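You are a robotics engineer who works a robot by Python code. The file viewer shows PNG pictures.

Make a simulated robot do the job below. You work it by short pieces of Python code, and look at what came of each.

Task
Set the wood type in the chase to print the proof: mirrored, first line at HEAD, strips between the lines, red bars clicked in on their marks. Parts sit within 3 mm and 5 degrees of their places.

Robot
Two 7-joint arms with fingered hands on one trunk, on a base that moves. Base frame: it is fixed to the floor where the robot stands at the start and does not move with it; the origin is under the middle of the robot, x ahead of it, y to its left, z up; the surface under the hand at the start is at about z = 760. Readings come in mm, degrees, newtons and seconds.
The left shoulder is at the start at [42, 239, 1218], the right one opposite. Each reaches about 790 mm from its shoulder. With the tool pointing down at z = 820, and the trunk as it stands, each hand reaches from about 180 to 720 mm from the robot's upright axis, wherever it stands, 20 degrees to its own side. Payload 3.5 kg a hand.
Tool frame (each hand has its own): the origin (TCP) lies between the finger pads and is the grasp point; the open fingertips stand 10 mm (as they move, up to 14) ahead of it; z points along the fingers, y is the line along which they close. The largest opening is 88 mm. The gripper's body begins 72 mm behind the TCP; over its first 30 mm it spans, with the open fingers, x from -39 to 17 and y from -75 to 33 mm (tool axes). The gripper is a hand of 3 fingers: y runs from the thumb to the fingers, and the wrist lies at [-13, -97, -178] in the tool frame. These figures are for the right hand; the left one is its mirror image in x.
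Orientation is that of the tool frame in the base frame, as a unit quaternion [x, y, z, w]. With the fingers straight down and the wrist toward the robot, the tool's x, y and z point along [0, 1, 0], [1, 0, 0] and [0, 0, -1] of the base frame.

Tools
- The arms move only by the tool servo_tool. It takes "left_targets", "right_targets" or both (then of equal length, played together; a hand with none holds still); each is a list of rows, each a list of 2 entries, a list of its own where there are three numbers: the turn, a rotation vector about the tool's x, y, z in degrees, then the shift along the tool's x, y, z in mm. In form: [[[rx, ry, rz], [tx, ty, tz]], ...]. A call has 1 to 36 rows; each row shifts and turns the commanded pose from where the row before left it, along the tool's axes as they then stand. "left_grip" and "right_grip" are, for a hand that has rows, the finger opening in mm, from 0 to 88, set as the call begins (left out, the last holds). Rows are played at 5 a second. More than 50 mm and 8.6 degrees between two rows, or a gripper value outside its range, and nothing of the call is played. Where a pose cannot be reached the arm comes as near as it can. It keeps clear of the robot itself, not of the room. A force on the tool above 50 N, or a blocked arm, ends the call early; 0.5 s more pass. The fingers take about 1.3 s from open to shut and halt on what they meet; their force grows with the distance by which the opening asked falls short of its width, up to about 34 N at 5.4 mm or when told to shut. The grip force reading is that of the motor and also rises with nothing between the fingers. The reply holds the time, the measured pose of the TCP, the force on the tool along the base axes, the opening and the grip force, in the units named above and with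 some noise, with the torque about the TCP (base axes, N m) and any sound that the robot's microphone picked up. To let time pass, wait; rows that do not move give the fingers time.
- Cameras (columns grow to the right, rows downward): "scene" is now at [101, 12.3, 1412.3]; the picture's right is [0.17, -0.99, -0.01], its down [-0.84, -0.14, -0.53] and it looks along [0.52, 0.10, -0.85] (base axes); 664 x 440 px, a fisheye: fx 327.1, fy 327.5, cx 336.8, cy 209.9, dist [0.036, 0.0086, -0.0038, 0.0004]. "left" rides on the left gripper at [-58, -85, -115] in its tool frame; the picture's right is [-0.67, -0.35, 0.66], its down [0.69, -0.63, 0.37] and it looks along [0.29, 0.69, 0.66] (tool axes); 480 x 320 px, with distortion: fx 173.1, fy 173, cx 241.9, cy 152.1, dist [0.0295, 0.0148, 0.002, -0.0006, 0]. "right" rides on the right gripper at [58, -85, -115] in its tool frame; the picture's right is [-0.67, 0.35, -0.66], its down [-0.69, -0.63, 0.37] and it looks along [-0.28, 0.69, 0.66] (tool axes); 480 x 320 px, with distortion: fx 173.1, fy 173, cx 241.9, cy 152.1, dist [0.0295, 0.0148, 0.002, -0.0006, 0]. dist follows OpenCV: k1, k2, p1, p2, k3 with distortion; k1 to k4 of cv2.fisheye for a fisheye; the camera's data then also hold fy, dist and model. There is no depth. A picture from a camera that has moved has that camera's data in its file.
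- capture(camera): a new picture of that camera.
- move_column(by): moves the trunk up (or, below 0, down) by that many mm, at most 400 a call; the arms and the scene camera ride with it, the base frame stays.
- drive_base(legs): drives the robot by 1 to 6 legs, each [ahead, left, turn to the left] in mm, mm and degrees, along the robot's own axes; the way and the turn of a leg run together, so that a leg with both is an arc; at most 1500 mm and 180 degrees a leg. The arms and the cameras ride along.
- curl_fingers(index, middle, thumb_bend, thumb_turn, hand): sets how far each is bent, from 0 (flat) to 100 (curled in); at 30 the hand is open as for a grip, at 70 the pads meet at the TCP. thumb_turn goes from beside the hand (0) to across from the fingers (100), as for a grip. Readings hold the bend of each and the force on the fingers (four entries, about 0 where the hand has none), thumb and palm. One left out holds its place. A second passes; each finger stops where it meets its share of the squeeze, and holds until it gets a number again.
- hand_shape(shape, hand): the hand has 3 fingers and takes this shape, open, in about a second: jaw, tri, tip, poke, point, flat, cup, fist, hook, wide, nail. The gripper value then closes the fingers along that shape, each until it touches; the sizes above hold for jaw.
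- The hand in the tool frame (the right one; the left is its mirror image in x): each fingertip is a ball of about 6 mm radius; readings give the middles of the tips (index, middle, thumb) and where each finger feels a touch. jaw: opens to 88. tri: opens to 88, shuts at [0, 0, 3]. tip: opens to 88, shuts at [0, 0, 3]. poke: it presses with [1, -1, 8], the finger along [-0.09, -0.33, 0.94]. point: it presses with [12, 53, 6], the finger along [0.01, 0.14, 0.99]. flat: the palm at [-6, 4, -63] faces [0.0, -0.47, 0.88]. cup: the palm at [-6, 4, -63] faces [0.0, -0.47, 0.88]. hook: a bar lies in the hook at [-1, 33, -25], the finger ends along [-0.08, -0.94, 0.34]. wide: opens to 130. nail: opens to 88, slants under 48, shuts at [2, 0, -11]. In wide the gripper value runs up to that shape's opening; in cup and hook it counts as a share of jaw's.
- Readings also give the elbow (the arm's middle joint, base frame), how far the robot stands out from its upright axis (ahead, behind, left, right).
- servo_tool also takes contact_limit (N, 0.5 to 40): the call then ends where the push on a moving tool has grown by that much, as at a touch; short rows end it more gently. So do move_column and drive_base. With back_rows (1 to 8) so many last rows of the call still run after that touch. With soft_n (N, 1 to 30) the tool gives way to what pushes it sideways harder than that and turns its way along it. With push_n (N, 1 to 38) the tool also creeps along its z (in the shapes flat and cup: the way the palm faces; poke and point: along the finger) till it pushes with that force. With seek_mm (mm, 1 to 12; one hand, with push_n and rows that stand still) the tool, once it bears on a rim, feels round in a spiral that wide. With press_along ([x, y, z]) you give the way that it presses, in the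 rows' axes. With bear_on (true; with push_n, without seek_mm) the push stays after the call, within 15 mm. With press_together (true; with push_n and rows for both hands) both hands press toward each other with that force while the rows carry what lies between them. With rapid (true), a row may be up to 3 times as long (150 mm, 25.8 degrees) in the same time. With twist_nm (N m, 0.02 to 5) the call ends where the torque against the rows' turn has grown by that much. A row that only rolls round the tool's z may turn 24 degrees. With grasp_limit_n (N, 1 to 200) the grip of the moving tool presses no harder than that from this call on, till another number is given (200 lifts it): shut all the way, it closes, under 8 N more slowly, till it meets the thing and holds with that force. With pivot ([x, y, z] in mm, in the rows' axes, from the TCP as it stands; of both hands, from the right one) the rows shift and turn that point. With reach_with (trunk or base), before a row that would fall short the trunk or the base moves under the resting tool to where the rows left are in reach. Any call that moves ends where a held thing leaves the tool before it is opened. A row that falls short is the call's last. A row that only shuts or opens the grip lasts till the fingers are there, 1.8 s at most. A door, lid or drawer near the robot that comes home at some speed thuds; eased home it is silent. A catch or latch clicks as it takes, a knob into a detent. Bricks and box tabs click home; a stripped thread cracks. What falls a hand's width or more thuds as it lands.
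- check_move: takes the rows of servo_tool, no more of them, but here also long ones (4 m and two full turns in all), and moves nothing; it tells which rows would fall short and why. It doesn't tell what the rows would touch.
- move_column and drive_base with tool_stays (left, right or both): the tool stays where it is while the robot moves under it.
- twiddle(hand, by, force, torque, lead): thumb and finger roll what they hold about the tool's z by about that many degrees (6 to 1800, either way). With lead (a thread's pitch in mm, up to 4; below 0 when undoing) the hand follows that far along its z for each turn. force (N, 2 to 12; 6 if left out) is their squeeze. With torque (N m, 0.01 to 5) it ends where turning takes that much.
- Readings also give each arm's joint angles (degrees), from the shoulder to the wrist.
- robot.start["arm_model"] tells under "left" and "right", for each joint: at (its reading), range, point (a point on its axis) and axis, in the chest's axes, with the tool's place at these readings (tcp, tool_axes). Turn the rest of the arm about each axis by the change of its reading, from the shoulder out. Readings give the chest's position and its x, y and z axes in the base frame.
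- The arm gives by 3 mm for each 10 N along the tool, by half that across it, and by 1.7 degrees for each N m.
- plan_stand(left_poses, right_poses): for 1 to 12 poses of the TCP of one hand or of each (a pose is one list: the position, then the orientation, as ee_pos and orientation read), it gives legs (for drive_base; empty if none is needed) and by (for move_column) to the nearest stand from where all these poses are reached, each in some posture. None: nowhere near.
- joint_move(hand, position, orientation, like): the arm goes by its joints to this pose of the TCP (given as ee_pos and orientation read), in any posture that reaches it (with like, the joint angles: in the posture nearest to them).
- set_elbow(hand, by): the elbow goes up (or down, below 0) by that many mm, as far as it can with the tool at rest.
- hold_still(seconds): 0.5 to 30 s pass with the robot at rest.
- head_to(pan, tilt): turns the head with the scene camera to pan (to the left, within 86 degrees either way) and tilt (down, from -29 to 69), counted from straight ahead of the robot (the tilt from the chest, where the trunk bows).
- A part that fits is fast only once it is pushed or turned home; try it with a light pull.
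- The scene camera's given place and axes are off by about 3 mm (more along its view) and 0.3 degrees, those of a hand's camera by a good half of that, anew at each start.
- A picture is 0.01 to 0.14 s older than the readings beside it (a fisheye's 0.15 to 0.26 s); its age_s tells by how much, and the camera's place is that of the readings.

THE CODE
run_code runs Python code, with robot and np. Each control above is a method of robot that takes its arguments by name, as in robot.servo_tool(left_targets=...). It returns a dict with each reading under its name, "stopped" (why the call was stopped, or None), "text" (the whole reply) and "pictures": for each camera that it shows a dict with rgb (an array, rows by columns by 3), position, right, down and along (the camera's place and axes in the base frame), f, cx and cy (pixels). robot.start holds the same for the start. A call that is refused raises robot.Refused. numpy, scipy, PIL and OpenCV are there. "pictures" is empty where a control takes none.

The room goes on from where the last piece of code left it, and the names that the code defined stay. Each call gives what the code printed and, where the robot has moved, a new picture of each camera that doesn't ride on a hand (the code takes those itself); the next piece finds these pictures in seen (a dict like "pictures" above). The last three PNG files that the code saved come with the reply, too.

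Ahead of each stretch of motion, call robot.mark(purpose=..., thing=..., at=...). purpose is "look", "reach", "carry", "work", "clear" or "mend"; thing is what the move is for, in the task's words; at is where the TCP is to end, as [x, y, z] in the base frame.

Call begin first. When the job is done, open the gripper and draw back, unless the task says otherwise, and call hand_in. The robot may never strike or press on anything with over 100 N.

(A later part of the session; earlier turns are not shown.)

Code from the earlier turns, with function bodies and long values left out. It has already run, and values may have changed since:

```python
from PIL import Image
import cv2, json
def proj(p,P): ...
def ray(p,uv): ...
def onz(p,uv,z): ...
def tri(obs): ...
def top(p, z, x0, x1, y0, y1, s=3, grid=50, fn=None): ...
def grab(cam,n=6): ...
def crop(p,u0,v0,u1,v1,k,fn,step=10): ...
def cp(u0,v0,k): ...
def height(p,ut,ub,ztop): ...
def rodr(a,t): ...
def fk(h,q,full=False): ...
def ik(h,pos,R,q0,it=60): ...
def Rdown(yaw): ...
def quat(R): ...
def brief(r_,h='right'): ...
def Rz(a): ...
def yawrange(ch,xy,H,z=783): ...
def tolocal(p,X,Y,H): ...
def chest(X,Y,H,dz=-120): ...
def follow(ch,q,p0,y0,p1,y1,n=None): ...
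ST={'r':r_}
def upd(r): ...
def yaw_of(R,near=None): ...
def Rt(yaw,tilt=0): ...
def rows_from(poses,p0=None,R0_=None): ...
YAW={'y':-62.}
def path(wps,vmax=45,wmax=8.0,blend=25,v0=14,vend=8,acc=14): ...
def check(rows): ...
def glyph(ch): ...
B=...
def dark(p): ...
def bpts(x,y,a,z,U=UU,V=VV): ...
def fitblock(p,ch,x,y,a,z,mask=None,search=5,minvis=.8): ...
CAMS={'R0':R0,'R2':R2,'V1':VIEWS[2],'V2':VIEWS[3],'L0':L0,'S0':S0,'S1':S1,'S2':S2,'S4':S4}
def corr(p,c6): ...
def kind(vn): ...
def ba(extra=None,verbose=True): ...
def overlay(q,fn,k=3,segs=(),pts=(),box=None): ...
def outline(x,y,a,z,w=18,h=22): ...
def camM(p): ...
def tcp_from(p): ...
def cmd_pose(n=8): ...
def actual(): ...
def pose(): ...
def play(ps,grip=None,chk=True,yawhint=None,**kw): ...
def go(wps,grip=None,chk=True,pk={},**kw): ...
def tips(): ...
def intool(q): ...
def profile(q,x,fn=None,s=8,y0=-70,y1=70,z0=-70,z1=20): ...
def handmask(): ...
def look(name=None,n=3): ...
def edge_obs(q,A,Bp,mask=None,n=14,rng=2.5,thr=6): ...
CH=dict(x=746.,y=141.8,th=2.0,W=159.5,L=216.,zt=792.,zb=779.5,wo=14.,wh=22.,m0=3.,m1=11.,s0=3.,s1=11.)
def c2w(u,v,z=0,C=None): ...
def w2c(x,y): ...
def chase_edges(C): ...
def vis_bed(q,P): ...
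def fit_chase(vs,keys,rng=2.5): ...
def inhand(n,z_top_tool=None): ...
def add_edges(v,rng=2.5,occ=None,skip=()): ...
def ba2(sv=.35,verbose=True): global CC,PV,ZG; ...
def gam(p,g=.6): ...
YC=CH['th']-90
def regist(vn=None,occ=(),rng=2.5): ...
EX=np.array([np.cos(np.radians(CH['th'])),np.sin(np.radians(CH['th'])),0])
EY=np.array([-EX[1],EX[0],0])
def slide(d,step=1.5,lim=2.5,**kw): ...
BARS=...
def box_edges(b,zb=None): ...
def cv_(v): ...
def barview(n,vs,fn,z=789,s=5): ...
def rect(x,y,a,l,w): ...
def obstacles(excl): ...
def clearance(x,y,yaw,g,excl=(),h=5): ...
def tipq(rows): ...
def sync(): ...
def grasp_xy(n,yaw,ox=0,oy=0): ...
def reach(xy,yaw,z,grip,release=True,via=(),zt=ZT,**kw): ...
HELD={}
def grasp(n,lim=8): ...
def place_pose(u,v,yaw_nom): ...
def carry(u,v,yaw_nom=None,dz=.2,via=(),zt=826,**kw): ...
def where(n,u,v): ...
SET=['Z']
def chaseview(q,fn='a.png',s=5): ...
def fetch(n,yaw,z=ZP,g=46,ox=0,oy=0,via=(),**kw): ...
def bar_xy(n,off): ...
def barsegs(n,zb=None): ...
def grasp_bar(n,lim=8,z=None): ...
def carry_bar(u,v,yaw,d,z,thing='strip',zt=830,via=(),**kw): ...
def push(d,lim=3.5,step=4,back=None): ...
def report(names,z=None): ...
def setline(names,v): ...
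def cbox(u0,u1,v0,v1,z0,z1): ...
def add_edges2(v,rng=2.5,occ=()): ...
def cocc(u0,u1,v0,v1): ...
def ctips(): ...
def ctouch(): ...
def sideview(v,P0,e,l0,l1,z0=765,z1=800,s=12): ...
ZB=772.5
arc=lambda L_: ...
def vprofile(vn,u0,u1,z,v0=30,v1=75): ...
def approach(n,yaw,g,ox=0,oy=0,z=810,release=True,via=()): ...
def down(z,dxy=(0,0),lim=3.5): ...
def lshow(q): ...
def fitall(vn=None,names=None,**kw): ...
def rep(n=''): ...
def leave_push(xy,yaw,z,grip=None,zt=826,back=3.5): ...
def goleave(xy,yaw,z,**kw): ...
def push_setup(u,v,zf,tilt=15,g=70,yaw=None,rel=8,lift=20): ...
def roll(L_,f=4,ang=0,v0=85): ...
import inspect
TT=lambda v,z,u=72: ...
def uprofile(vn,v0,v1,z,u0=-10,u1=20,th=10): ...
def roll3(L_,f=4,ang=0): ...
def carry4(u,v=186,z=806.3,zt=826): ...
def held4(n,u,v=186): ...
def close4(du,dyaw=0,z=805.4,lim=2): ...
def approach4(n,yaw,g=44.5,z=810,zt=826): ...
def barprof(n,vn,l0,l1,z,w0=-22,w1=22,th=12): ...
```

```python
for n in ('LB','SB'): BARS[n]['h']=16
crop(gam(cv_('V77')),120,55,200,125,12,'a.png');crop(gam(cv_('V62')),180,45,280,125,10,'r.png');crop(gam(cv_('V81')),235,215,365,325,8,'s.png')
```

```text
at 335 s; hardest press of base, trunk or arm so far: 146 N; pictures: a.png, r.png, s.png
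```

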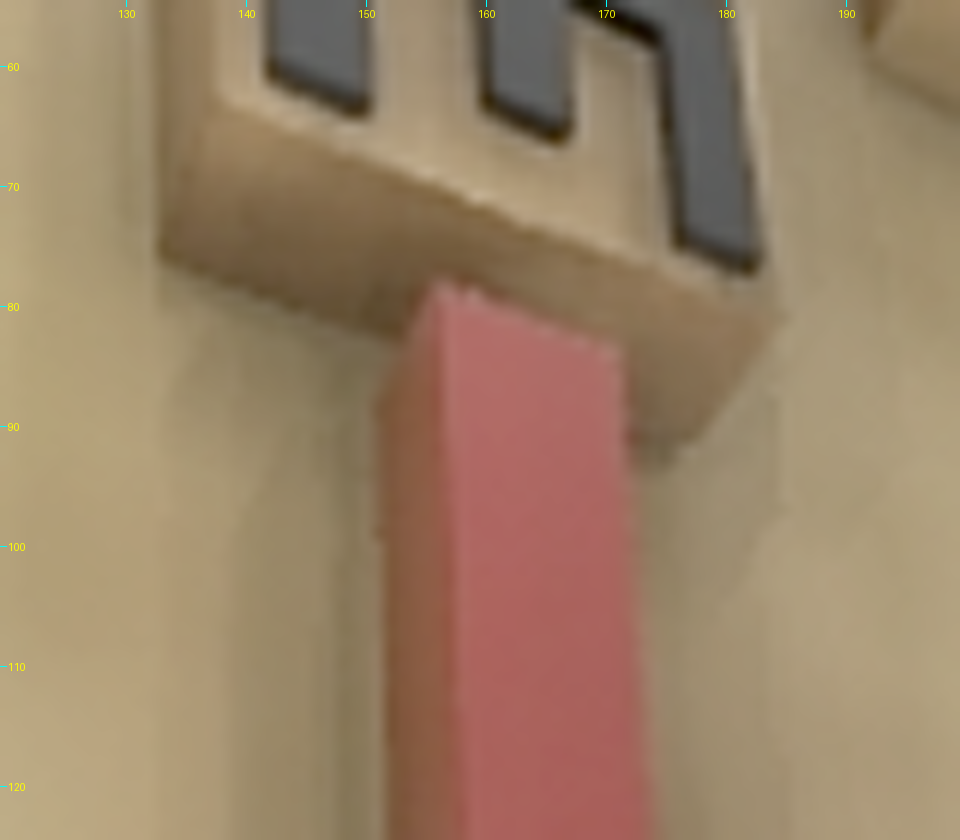

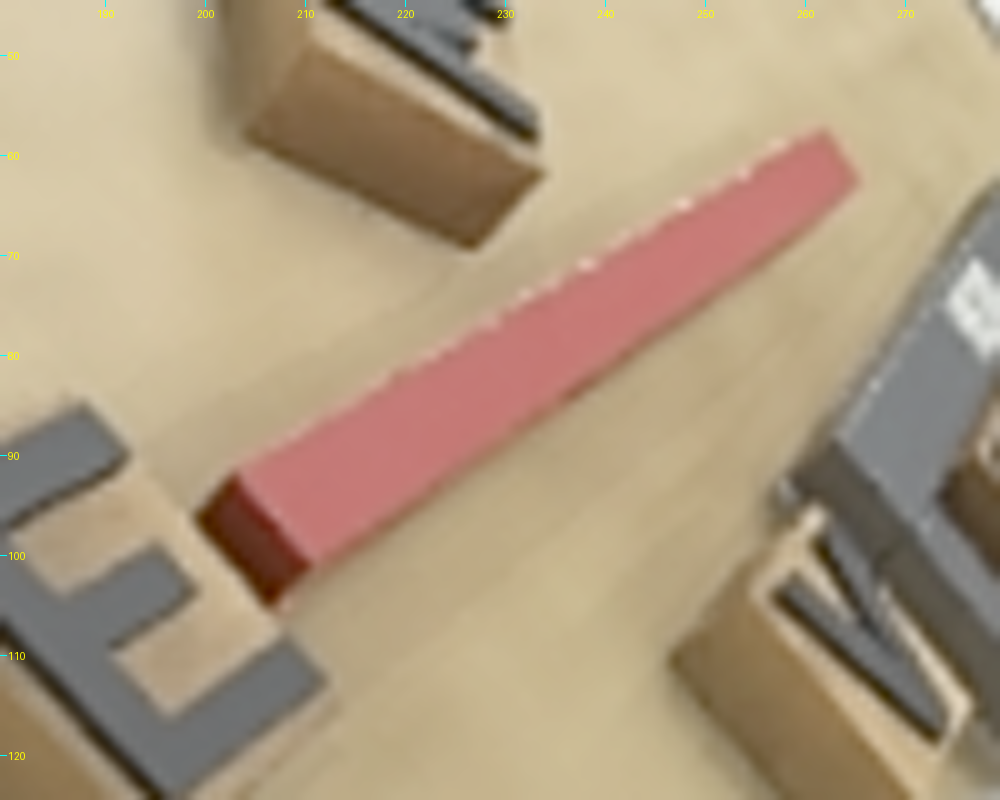

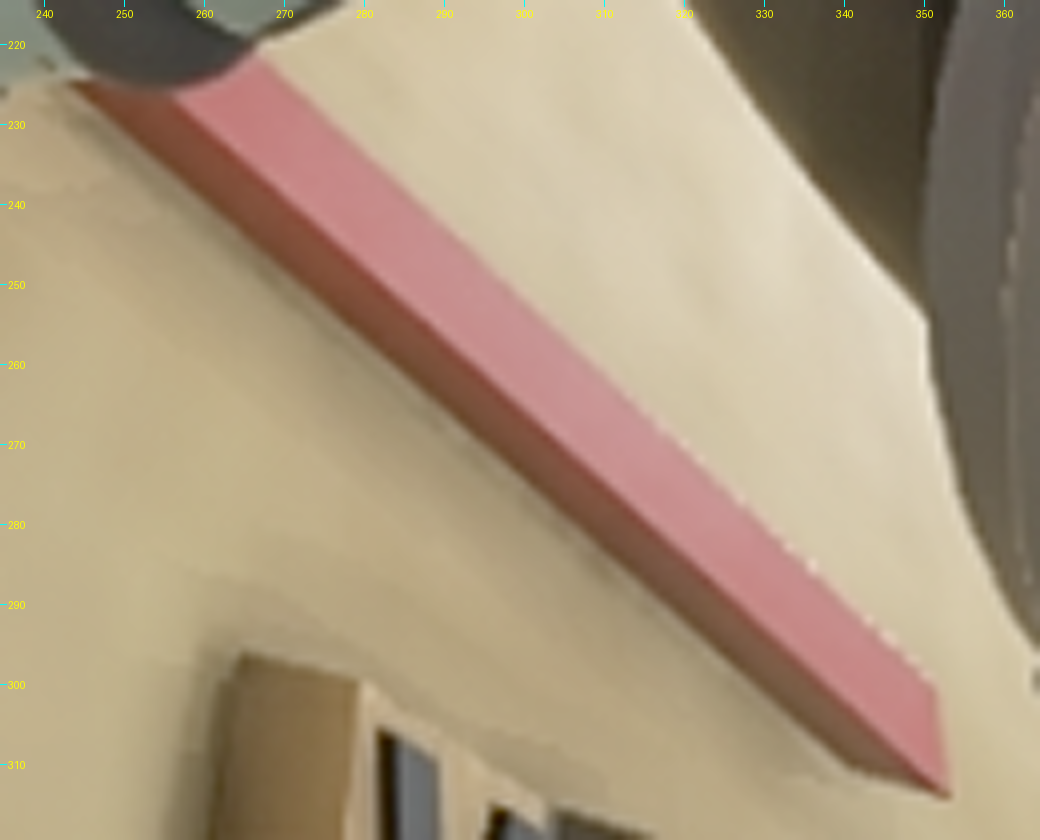

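```python
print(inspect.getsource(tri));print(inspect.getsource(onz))
def T3(obs):
    A=np.zeros((3,3));b=np.zeros(3)
    for vn,uv in obs:
        q=cv_(vn);p=np.array(q['position']);dd=np.array(onz(q,*uv,780))-p;dd/=np.linalg.norm(dd);M=np.eye(3)-np.outer(dd,dd);A+=M;b+=M@p
    return np.linalg.solve(A,b).round(1)
print(T3([('V77',(156.2,77.8)),('V62',(211,101))]),T3([('V77',(171.3,83.4)),('V62',(203.3,91.8))]))
print(onz(cv_('V77'),150.8,88,ZB),onz(cv_('V81'),340,310,ZB),onz(cv_('V81'),353.3,314,788.5),onz(cv_('V62'),265.5,62.5,788.5))
print(onz(cv_('V77'),156.2,77.8,788.5),onz(cv_('V62'),211,101,788.5))
```

```text
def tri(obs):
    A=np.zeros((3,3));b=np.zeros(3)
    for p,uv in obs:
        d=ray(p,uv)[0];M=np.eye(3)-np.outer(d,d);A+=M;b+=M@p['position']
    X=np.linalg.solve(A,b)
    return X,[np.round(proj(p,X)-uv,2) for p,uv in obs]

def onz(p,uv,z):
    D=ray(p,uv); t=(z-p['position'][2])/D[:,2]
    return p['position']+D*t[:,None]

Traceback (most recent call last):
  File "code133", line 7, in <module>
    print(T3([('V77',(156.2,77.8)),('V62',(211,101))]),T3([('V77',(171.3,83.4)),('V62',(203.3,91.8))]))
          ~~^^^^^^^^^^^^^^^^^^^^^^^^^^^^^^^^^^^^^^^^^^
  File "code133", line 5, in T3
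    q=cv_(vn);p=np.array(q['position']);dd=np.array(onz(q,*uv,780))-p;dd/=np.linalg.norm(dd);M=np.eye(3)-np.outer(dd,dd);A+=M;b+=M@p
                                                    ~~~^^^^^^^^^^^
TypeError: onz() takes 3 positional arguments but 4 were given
at 335 s; hardest press of base, trunk or arm so far: 146 N; pictures: none, as the robot has not moved
```

```python
T3=lambda obs:tri([(cv_(v),np.array(u)) for v,u in obs])
print(T3([('V77',(156.2,77.8)),('V62',(211,101))]),T3([('V77',(171.3,83.4)),('V62',(203.3,91.8))]))
for vn,uv,z in [('V77',(150.8,88),ZB),('V77',(156.2,77.8),788.5),('V62',(211,101),788.5),('V81',(340,310),ZB),('V81',(353.3,314),788.5),('V62',(265.5,62.5),788.5)]:
    print(vn,onz(cv_(vn),np.array([uv]),z).round(1),np.round(cv_(vn)['position']))
```

```text
(array([436.30515583, 202.26991193, 792.95661991]), [array([0.16, 0.04]), array([0.05, 0.11])]) (array([437.31686034, 215.53508172, 793.03795705]), [array([-0.29, -0.06]), array([-0.1 , -0.23])])
V77 [[432.2 203.7 772.5]] [566. 148. 928.]
V77 [[432.  203.9 788.5]] [566. 148. 928.]
V62 [[441.8 202.7 788.5]] [272. 192. 927.]
V81 [[659.1 190.8 772.5]] [345. 126. 927.]
V81 [[659.8 190.5 788.5]] [345. 126. 927.]
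V62 [[660.  191.3 788.5]] [272. 192. 927.]
at 335 s; hardest press of base, trunk or arm so far: 146 N; pictures: none, as the robot has not moved
```

```python
crop(gam(cv_('V89'),.5),268,225,328,285,16,'a.png')
b=BARS['SB'];a=np.radians(b['a']);e=np.array([np.cos(a),np.sin(a)]);m=np.array([-np.sin(a),np.cos(a)])
P0=np.array([b['x'],b['y']])-e*71
Image.fromarray(sideview('V89',P0,m,-20,20,765,800,s=22)).save('r.png')
print(CAMS['V89']['position'])
barview('SB',['V62','V81','V89'],'s.png',z=793,s=7);
```

```text
[407.7 -78.1 924.5]
at 335 s; hardest press of base, trunk or arm so far: 146 N; pictures: a.png, r.png, s.png
```

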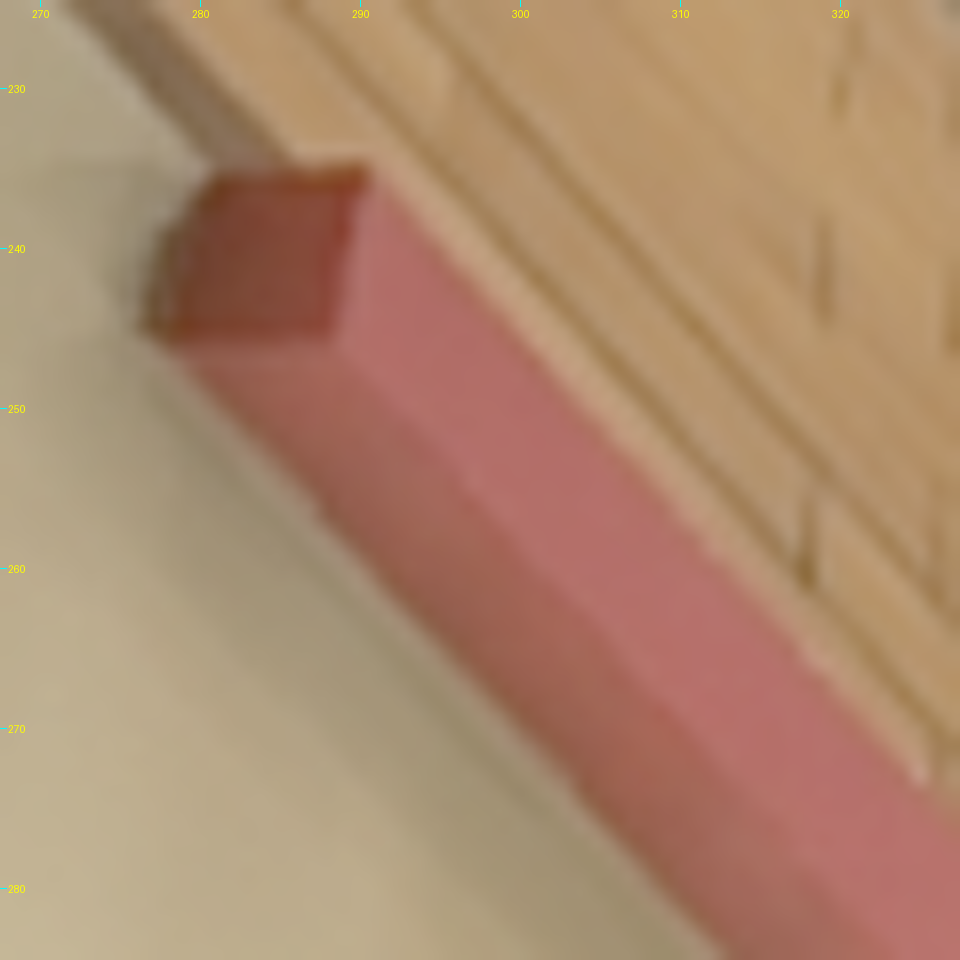

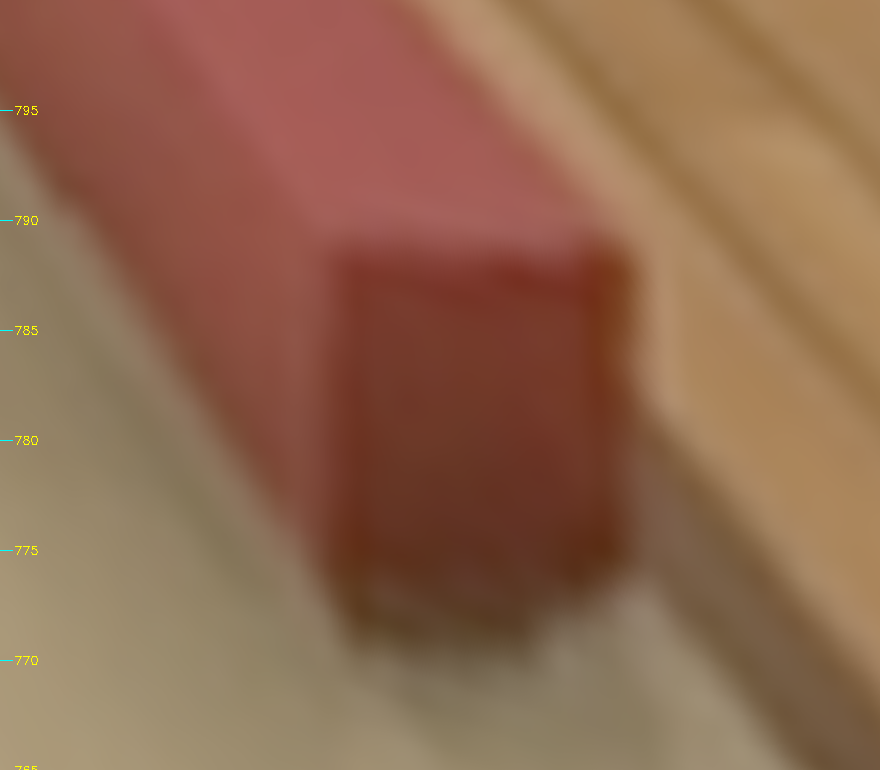

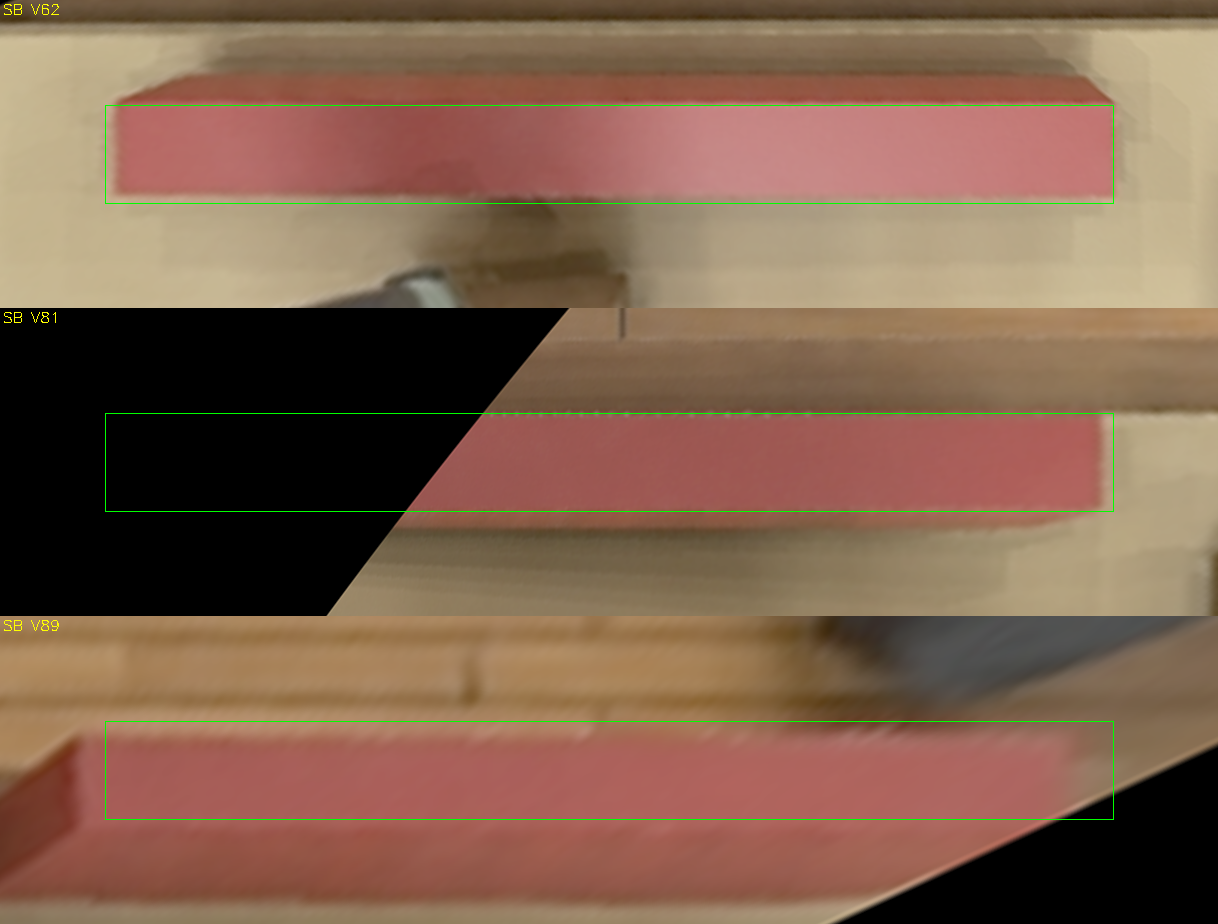

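```python
for n in ('LB','SB'): BARS[n]['h']=19.3
BARS['SB'].update(x=314.3,y=158,a=86.4,l=143)
xy=bar_xy('SB',0);P,R=pose();P1=P-EX*.5+[0,0,.5]
robot.mark(purpose='reach',thing='red bar',at=[xy[0],xy[1],791])
play([(P1,R),(P1,R),(P+[0,0,8],R),(P+[0,0,20],R)],grip=44.5)
q=look();report(['E1','X','T','W','E4','E3','K']);chaseview(q,'s.png')
go([(xy[0],xy[1],828,-3.6),(xy[0],xy[1],810,-3.6)],grip=20,pk=dict(blend=14,v0=22,vend=6,acc=12,wmax=8.4,vmax=47))
q=look();f=fitall(minvis=.4,smin=.7)
barview('SB',[ST['last']],'a.png',z=ZB+19.3,s=7);print(ST['act'][0]);print(barprof('SB',ST['last'],25,55,ZB,-25,30))
```

```text
n4 t337.1 pos[623.2, -47.2, 825.8] err[-1.2, -0.3, 1.0] yaw-86.0 tilt[-0.2, 0.1] F[0.5, 1.1, 0.3] gap43.7 gf0.2 ff[0.0, 0.0, 0.0, 0.0, 0.0, 0.0] q[67, 106, -87, 103, 66, -44, 92] elz1164.2  
 E1[ 55.5 125.9]a0.0 X[ 91.4 125.9]a0.2 T[127.1 125.9]a0.0 W[ 19.1 186.1]a0.4 E4[ 54.9 187.1]a0.4 E3[ 91.3 185.2]a0.8
n13 t340.8 pos[312.8, 158.3, 809.8] err[-1.5, 0.3, -0.2] yaw-3.6 tilt[0.1, -0.1] F[0.4, -0.4, 0.5] gap18.1 gf0.1 ff[0.1, 0.0, 0.1, 0.1, 0.1, 0.1] q[5, 114, -96, 74, 11, 91, -6] elz1183.1  
V94 P(-0.3,+0.6,-0.2|0.89,0.9) V(-0.6,+0.2,+2.0|0.72,2.8)
[312.80803749 158.29234457 809.77318967]
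([(-3.5, 50), (14.5, 17), (19.2, 41)], 'cam', array([ 57.6,  89.2, 154.4]))
at 341 s; hardest press of base, trunk or arm so far: 146 N; pictures: scene, s.png, a.png
```

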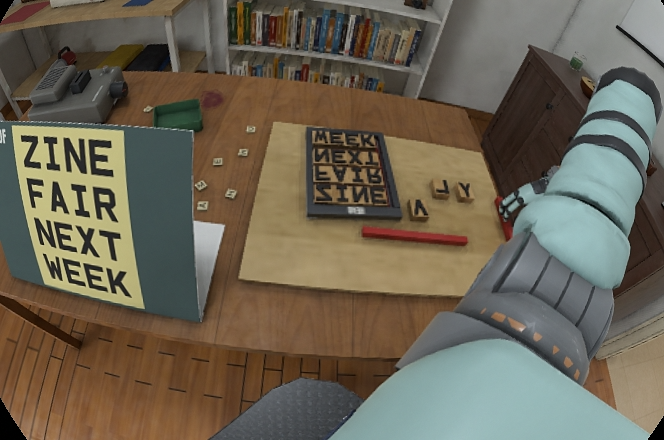

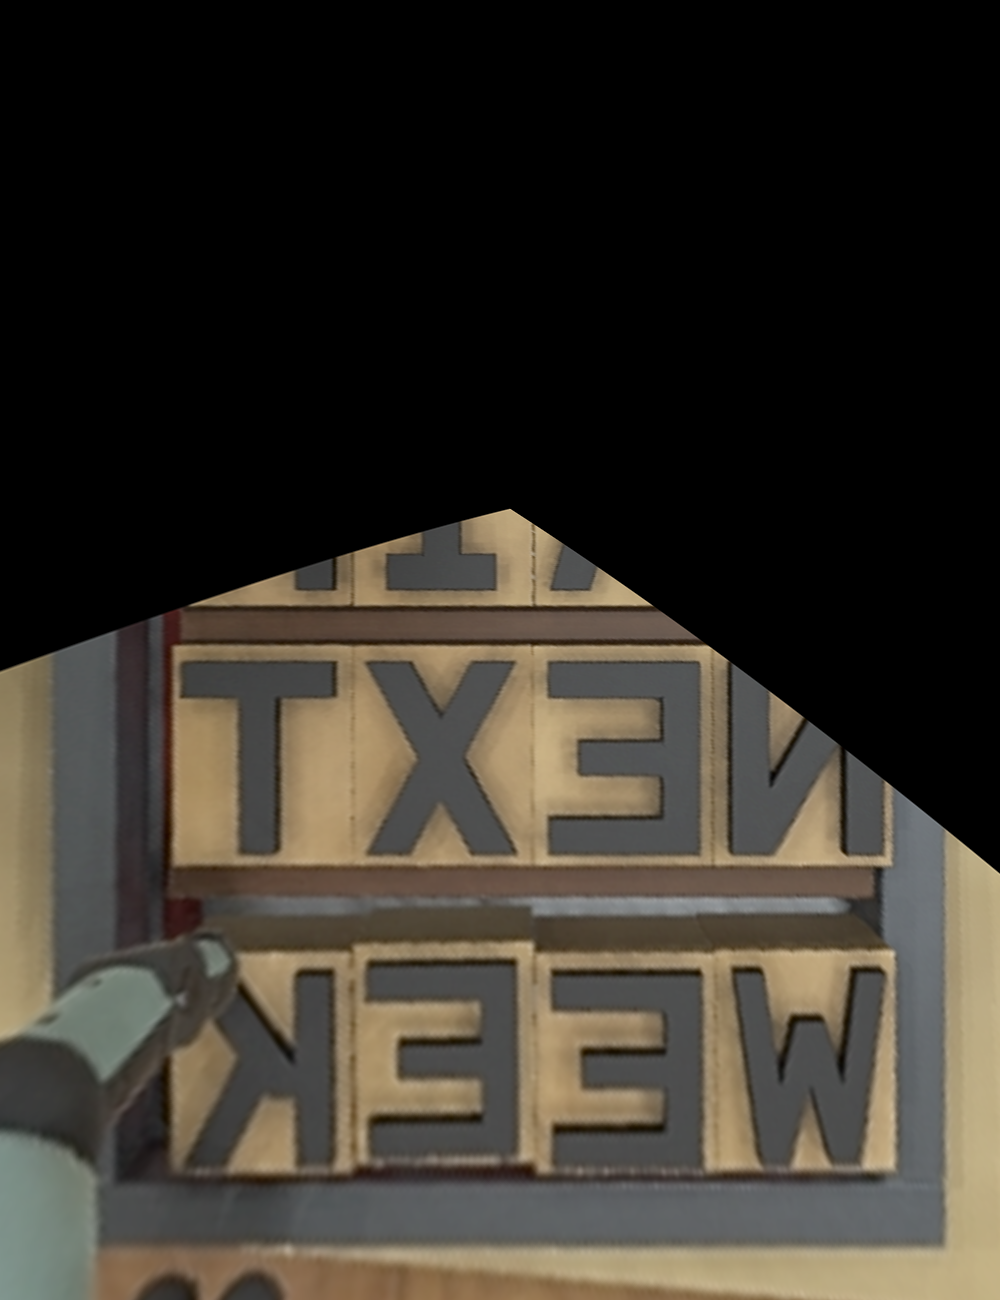

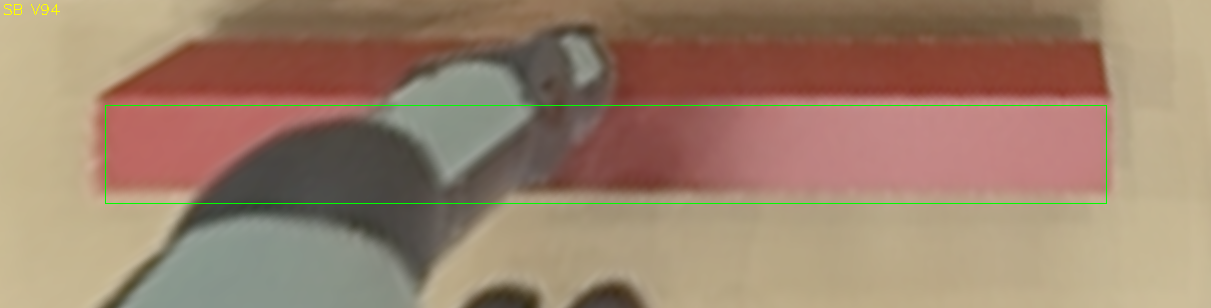

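```python
BARS['SB'].update(x=312.8,y=157.6,a=86.4,l=144)
r=down(791.3,(0,-.5))
if r['stopped'] is None:
    grasp_bar('SB',lim=10);HELD['za']=ST['act'][0][2];print(ST['act'][0],yaw_of(ST['act'][1]))
    P,R=pose();y0=yaw_of(R,YAW['y']);T_=c2w(73.5,220)
    ps,Q=path([(P[0],P[1],830,y0),(T_[0],T_[1],830,YC),(T_[0],T_[1],815,YC)],blend=12,v0=10,vend=3,acc=9);print(len(ps),check(rows_from(ps)))
```

```text
n5 t342.1 pos[313.7, 156.7, 792.7] err[-0.6, -0.8, 1.4] yaw-3.6 tilt[0.1, 0.0] F[-0.4, -0.7, -0.2] gap18.1 gf0.1 ff[0.0, 0.0, 0.0, 0.0, 0.0, 0.1] q[5, 112, -96, 72, 12, 89, -6] elz1168.3  
n1 t343.3 pos[313.5, 156.8, 792.3] err[-0.8, -0.7, 1.0] yaw-3.6 tilt[0.1, 0.0] F[-0.5, 0.5, -0.2] gap13.0 gf10.1 ff[5.7, 2.9, 0.0, 0.0, 9.0, 0.0] q[5, 112, -96, 72, 12, 89, -6] elz1166.5  ['right_mean force: [0.0, -0.33, 0.17]', 'right_touch: [[4.8, 8.6, 3.2], [-8.2, 7.5, 1.9], [-0.3, -5.6, 1.6]]']
[[5.1, 12.5, 2.9], [-9.1, 12.1, 3.3], [0.2, -10.2, 1.3]]
[313.45520358 156.76771381 792.28468221] -3.582514707508261
17 every row is in reach
at 343 s; hardest press of base, trunk or arm so far: 146 N; pictures: scene, a.png
```

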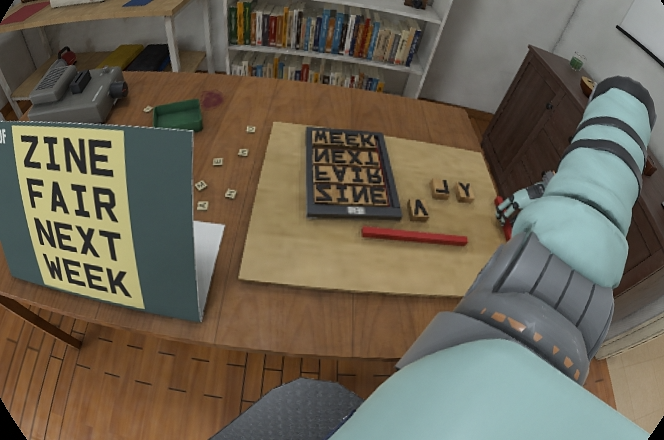

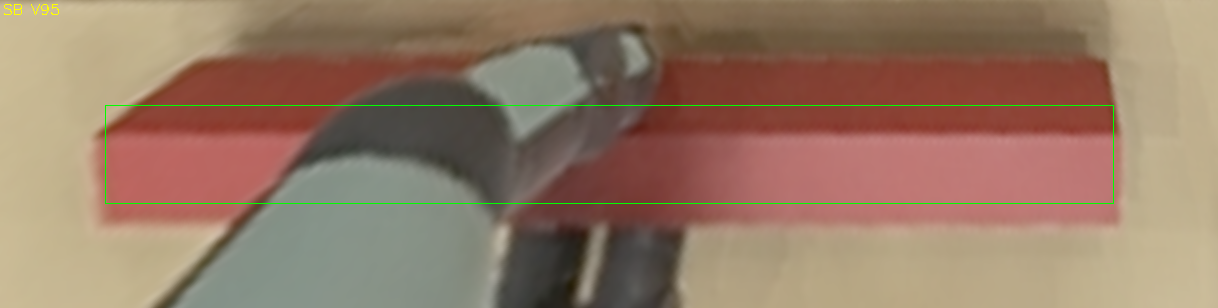

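```python
dS=np.array([.7,1.1])
r=carry_bar(73.3,220.5,YC,dS,815.5,thing='red bar',zt=831)
q=look();c=c2w(73.3,220.5);BARS['SB'].update(x=c[0],y=c[1],a=CH['th'])
barview('SB',[ST['last']],'a.png',z=792.8+ST['act'][0][2]-HELD['za'],s=7);report(['W','E4','E3','K']);print(ST['act'][0],yaw_of(ST['act'][1]),ctips())
crop(gam(q),130,60,330,260,5,'r.png')
```

```text
n17 t347.2 pos[679.5, -76.4, 815.7] err[1.5, 0.9, 0.2] yaw-88.1 tilt[0.4, -0.0] F[-0.2, -0.3, -1.0] gap11.2 gf9.8 ff[5.2, 2.7, 0.0, 0.0, 7.8, 0.0] q[26, 81, -21, 92, 69, -73, 84] elz1040.0  ['right_touch: [[4.7, 8.2, 3.6], [-9.2, 7.5, 3.2], [0.4, -6.0, 2.1]]']
 W[ 17.8 186.6]a0.1 E4[ 53.9 187.4]a0.2 E3[ 90.1 185.4]a1.6
[679.45527226 -76.35119974 815.70112191] -88.12241431603164 [[69.3, 230.5, 813.0], [83.1, 231.5, 812.2], [73.8, 209.2, 814.2]]
at 347 s; hardest press of base, trunk or arm so far: 146 N; pictures: scene, a.png, r.png
```

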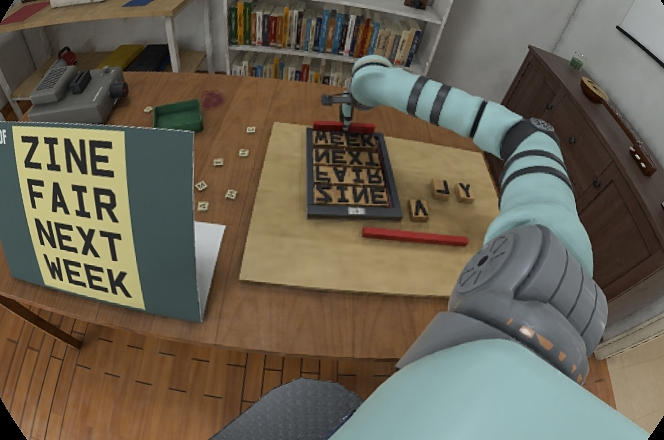

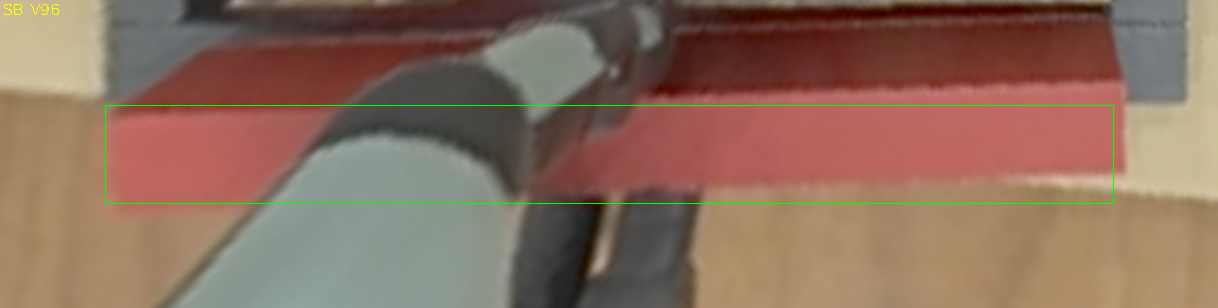

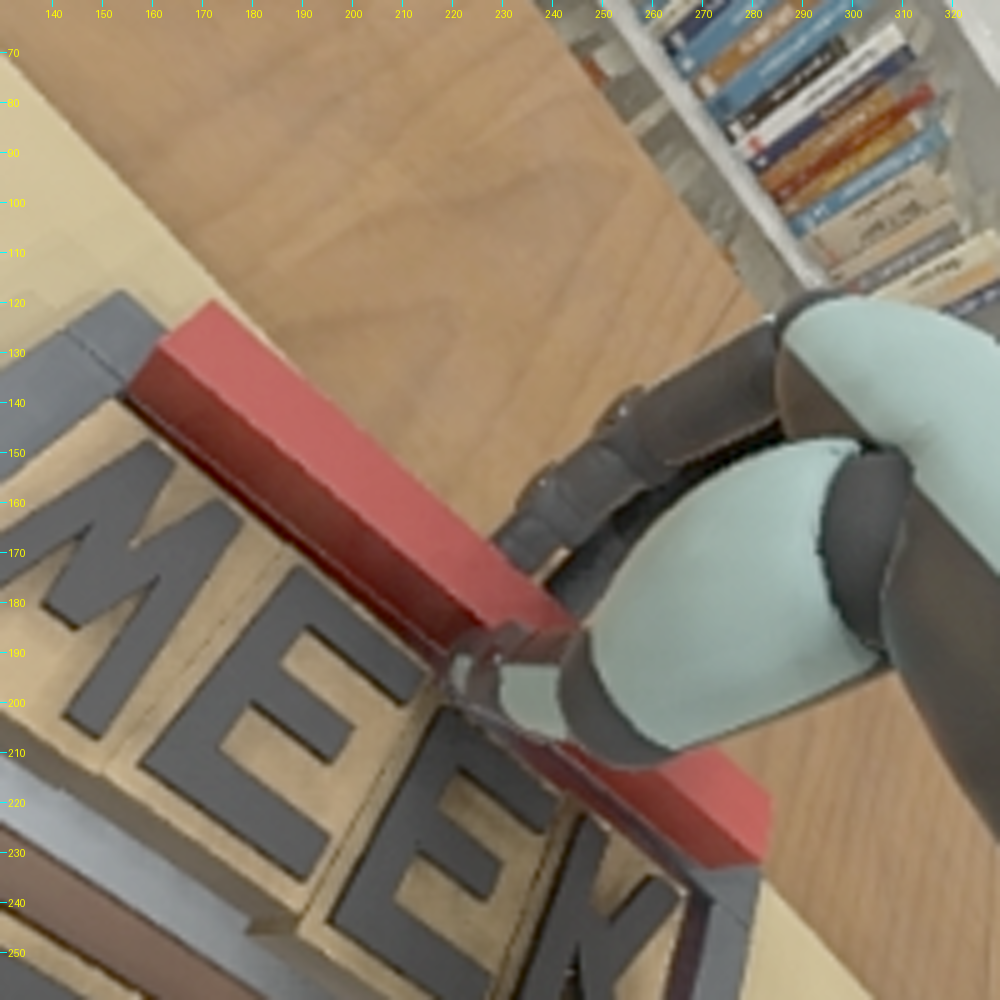

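```python
P,R=pose();R2=Rdown(YC-2.1);P2=P-EX*1.5;P2[2]=813.2
robot.mark(purpose='work',thing='red bar and line 4',at=(P2+EY*13).tolist())
ps=[((P+P2)/2,Rdown(YC-1)),(P2,R2)]+[(P2+EY*t,R2) for t in (2.5,5,7.5,10,12,13.5,15,16.5)]
r=play(ps,None,True,YC,contact_limit=3)
setline(['W','E4','E3','K'],178)
q=look();c=c2w(73,207.5);BARS['SB'].update(x=c[0],y=c[1],a=CH['th'])
barview('SB',[ST['last']],'a.png',z=793.5+ST['act'][0][2]-HELD['za'],s=7);report(['N2','E1','W','E4','E3','K']);print(ST['act'][0],yaw_of(ST['act'][1]),ctips(),ctouch())
crop(gam(q),130,60,330,260,5,'r.png');chaseview(q,'s.png');
```

```text
n10 t349.5 pos[675.1, -61.5, 813.9] err[-0.7, -0.7, 0.7] yaw-90.1 tilt[0.1, 0.1] F[0.3, -2.2, 0.2] gap11.1 gf10.1 ff[6.4, 3.8, 0.0, 0.1, 7.5, 0.1] q[23, 83, -20, 96, 68, -75, 90] elz1044.5  ['right_touch: [[5.4, 8.4, 3.4], [-9.2, 8.4, 2.6], [0.0, -5.7, 2.0]]']
 N2[ 20.1 124.3]a-0.5 E1[ 56.1 124.4]a0.1 W[ 19.6 176.7]a-0.5 E4[ 55.9 176.4]a0.2
[675.14373528 -61.51508175 813.94481327] -90.11961207128827 [[71.2, 214.2, 810.7], [85.0, 214.7, 809.9], [74.9, 192.7, 811.9]] [[70.4, 211.5, 809.8], [85.0, 211.0, 810.6], [75.3, 197.2, 811.2]]
at 350 s; hardest press of base, trunk or arm so far: 146 N; pictures: scene, a.png, r.png, s.png
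```

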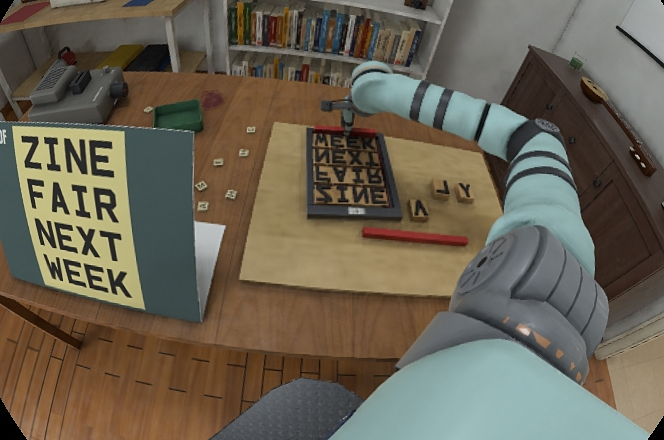

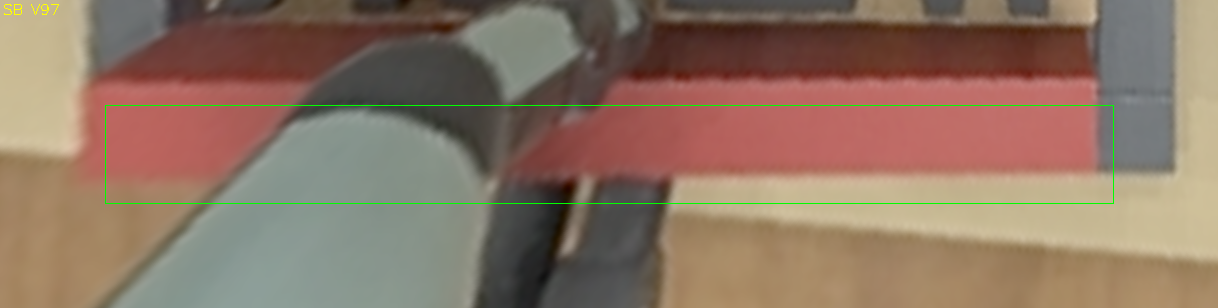

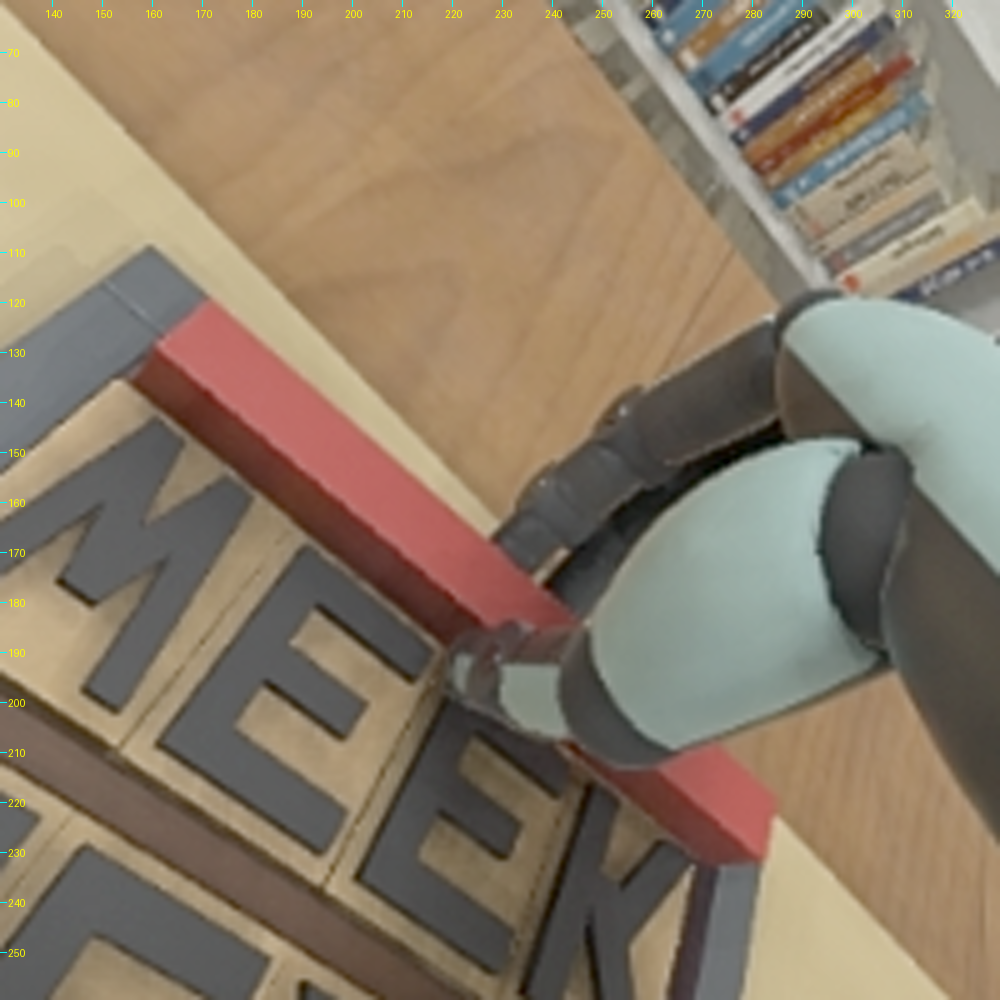

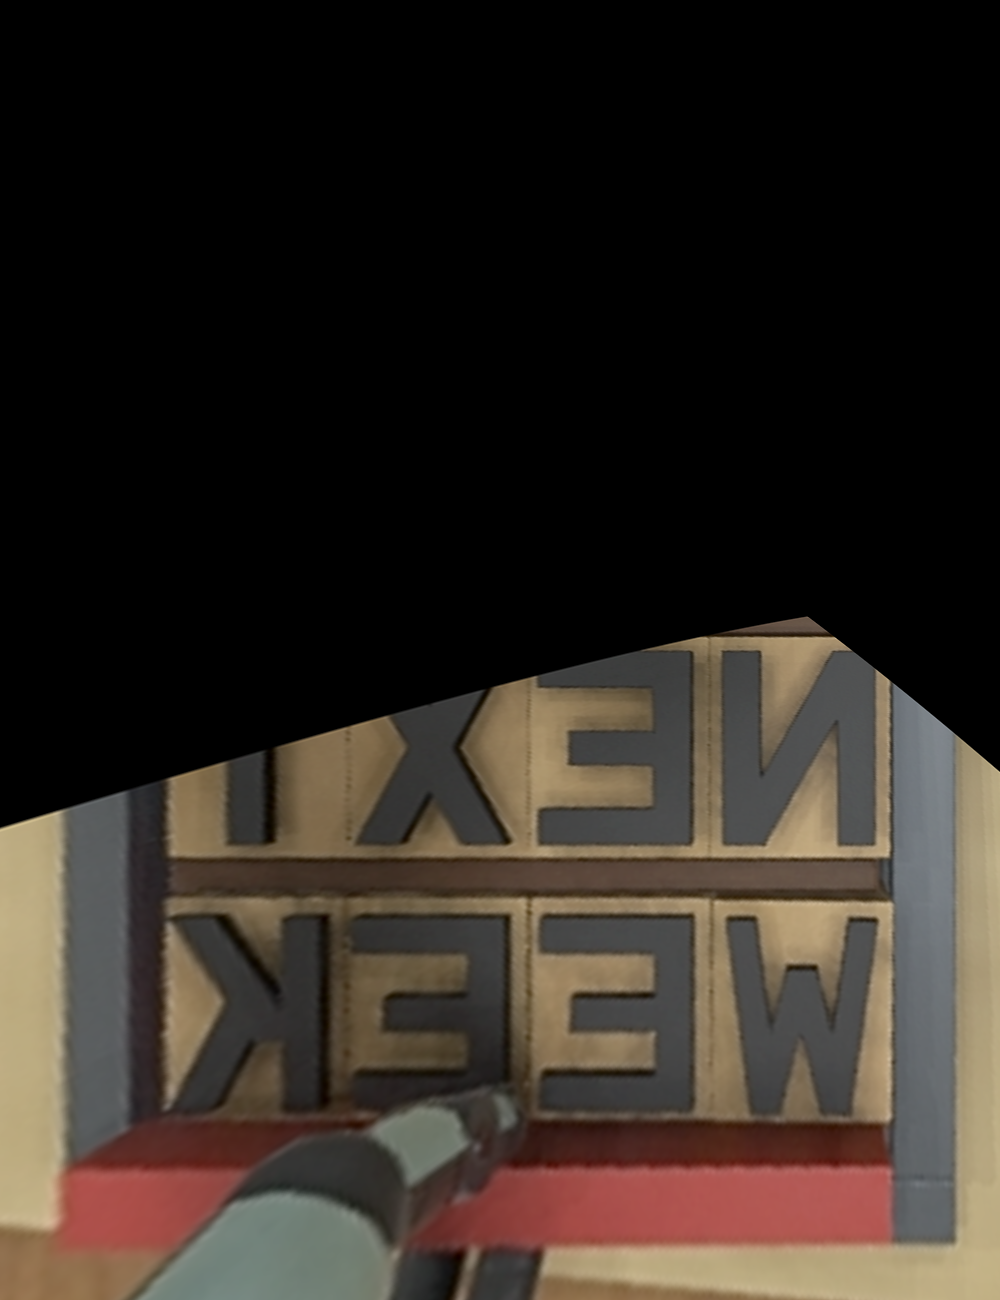

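```python
P,R=pose();E_=P-EY*3.6+EX*.8+[0,0,-3.3]
robot.mark(purpose='carry',thing='red bar',at=E_.tolist())
r=play([(P-EY*1.6+EX*.4,R),(P-EY*3+EX*.8+[0,0,-1],R),(E_+[0,0,1.1],R),(E_,R)],contact_limit=3.5)
q=look();c=c2w(72.5,208.2);BARS['SB'].update(x=c[0],y=c[1],a=CH['th'])
barview('SB',[ST['last']],'a.png',z=793.5+ST['act'][0][2]-HELD['za'],s=7);report(['N2','E1','W','E4','E3','K']);print(ST['act'][0],yaw_of(ST['act'][1]),ctips(),ctouch())
crop(gam(q),135,95,215,175,12,'r.png');print(uprofile(ST['last'],180,195,791.8,-20,8))
```

```text
n4 t350.5 pos[675.9, -64.9, 811.9] err[-0.9, -0.5, 2.0] yaw-90.2 tilt[0.2, 0.0] F[1.0, 0.6, 1.8] gap10.8 gf10.0 ff[5.5, 3.0, 0.1, 0.1, 11.7, 0.0] q[24, 82, -21, 95, 68, -75, 89] elz1041.9  ['right_touch: [[4.6, 7.9, 2.8], [-8.9, 8.6, 3.2], [-0.7, -7.9, 4.5]]']
TRUNK moved to [753.0, 655.7, 1094.7] left elbow [1094.8, 762.0, 817.3] [27.3, 17.2, 14.5, 119.6, 54.0, -128.8, 43.3]
 N2[ 20.1 125.7]a-0.6 E1[ 56.1 125.8]a-0.5 W[ 19.7 178. ]a-0.5 E4[ 56.  177.8]a0.0 E3[ 92.2 178. ]a0.2
[675.86119772 -64.92596631 811.89823019] -90.18129731319445 [[70.4, 217.8, 807.4], [84.2, 218.3, 806.6], [74.1, 196.3, 808.6]] [[70.4, 214.6, 807.1], [83.9, 214.8, 806.7], [75.1, 198.6, 805.4]]
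[(-12.5, 46), (1.1, 109), (6.8, 33)]
at 351 s; hardest press of base, trunk or arm so far: 146 N; pictures: scene, a.png, r.png
```

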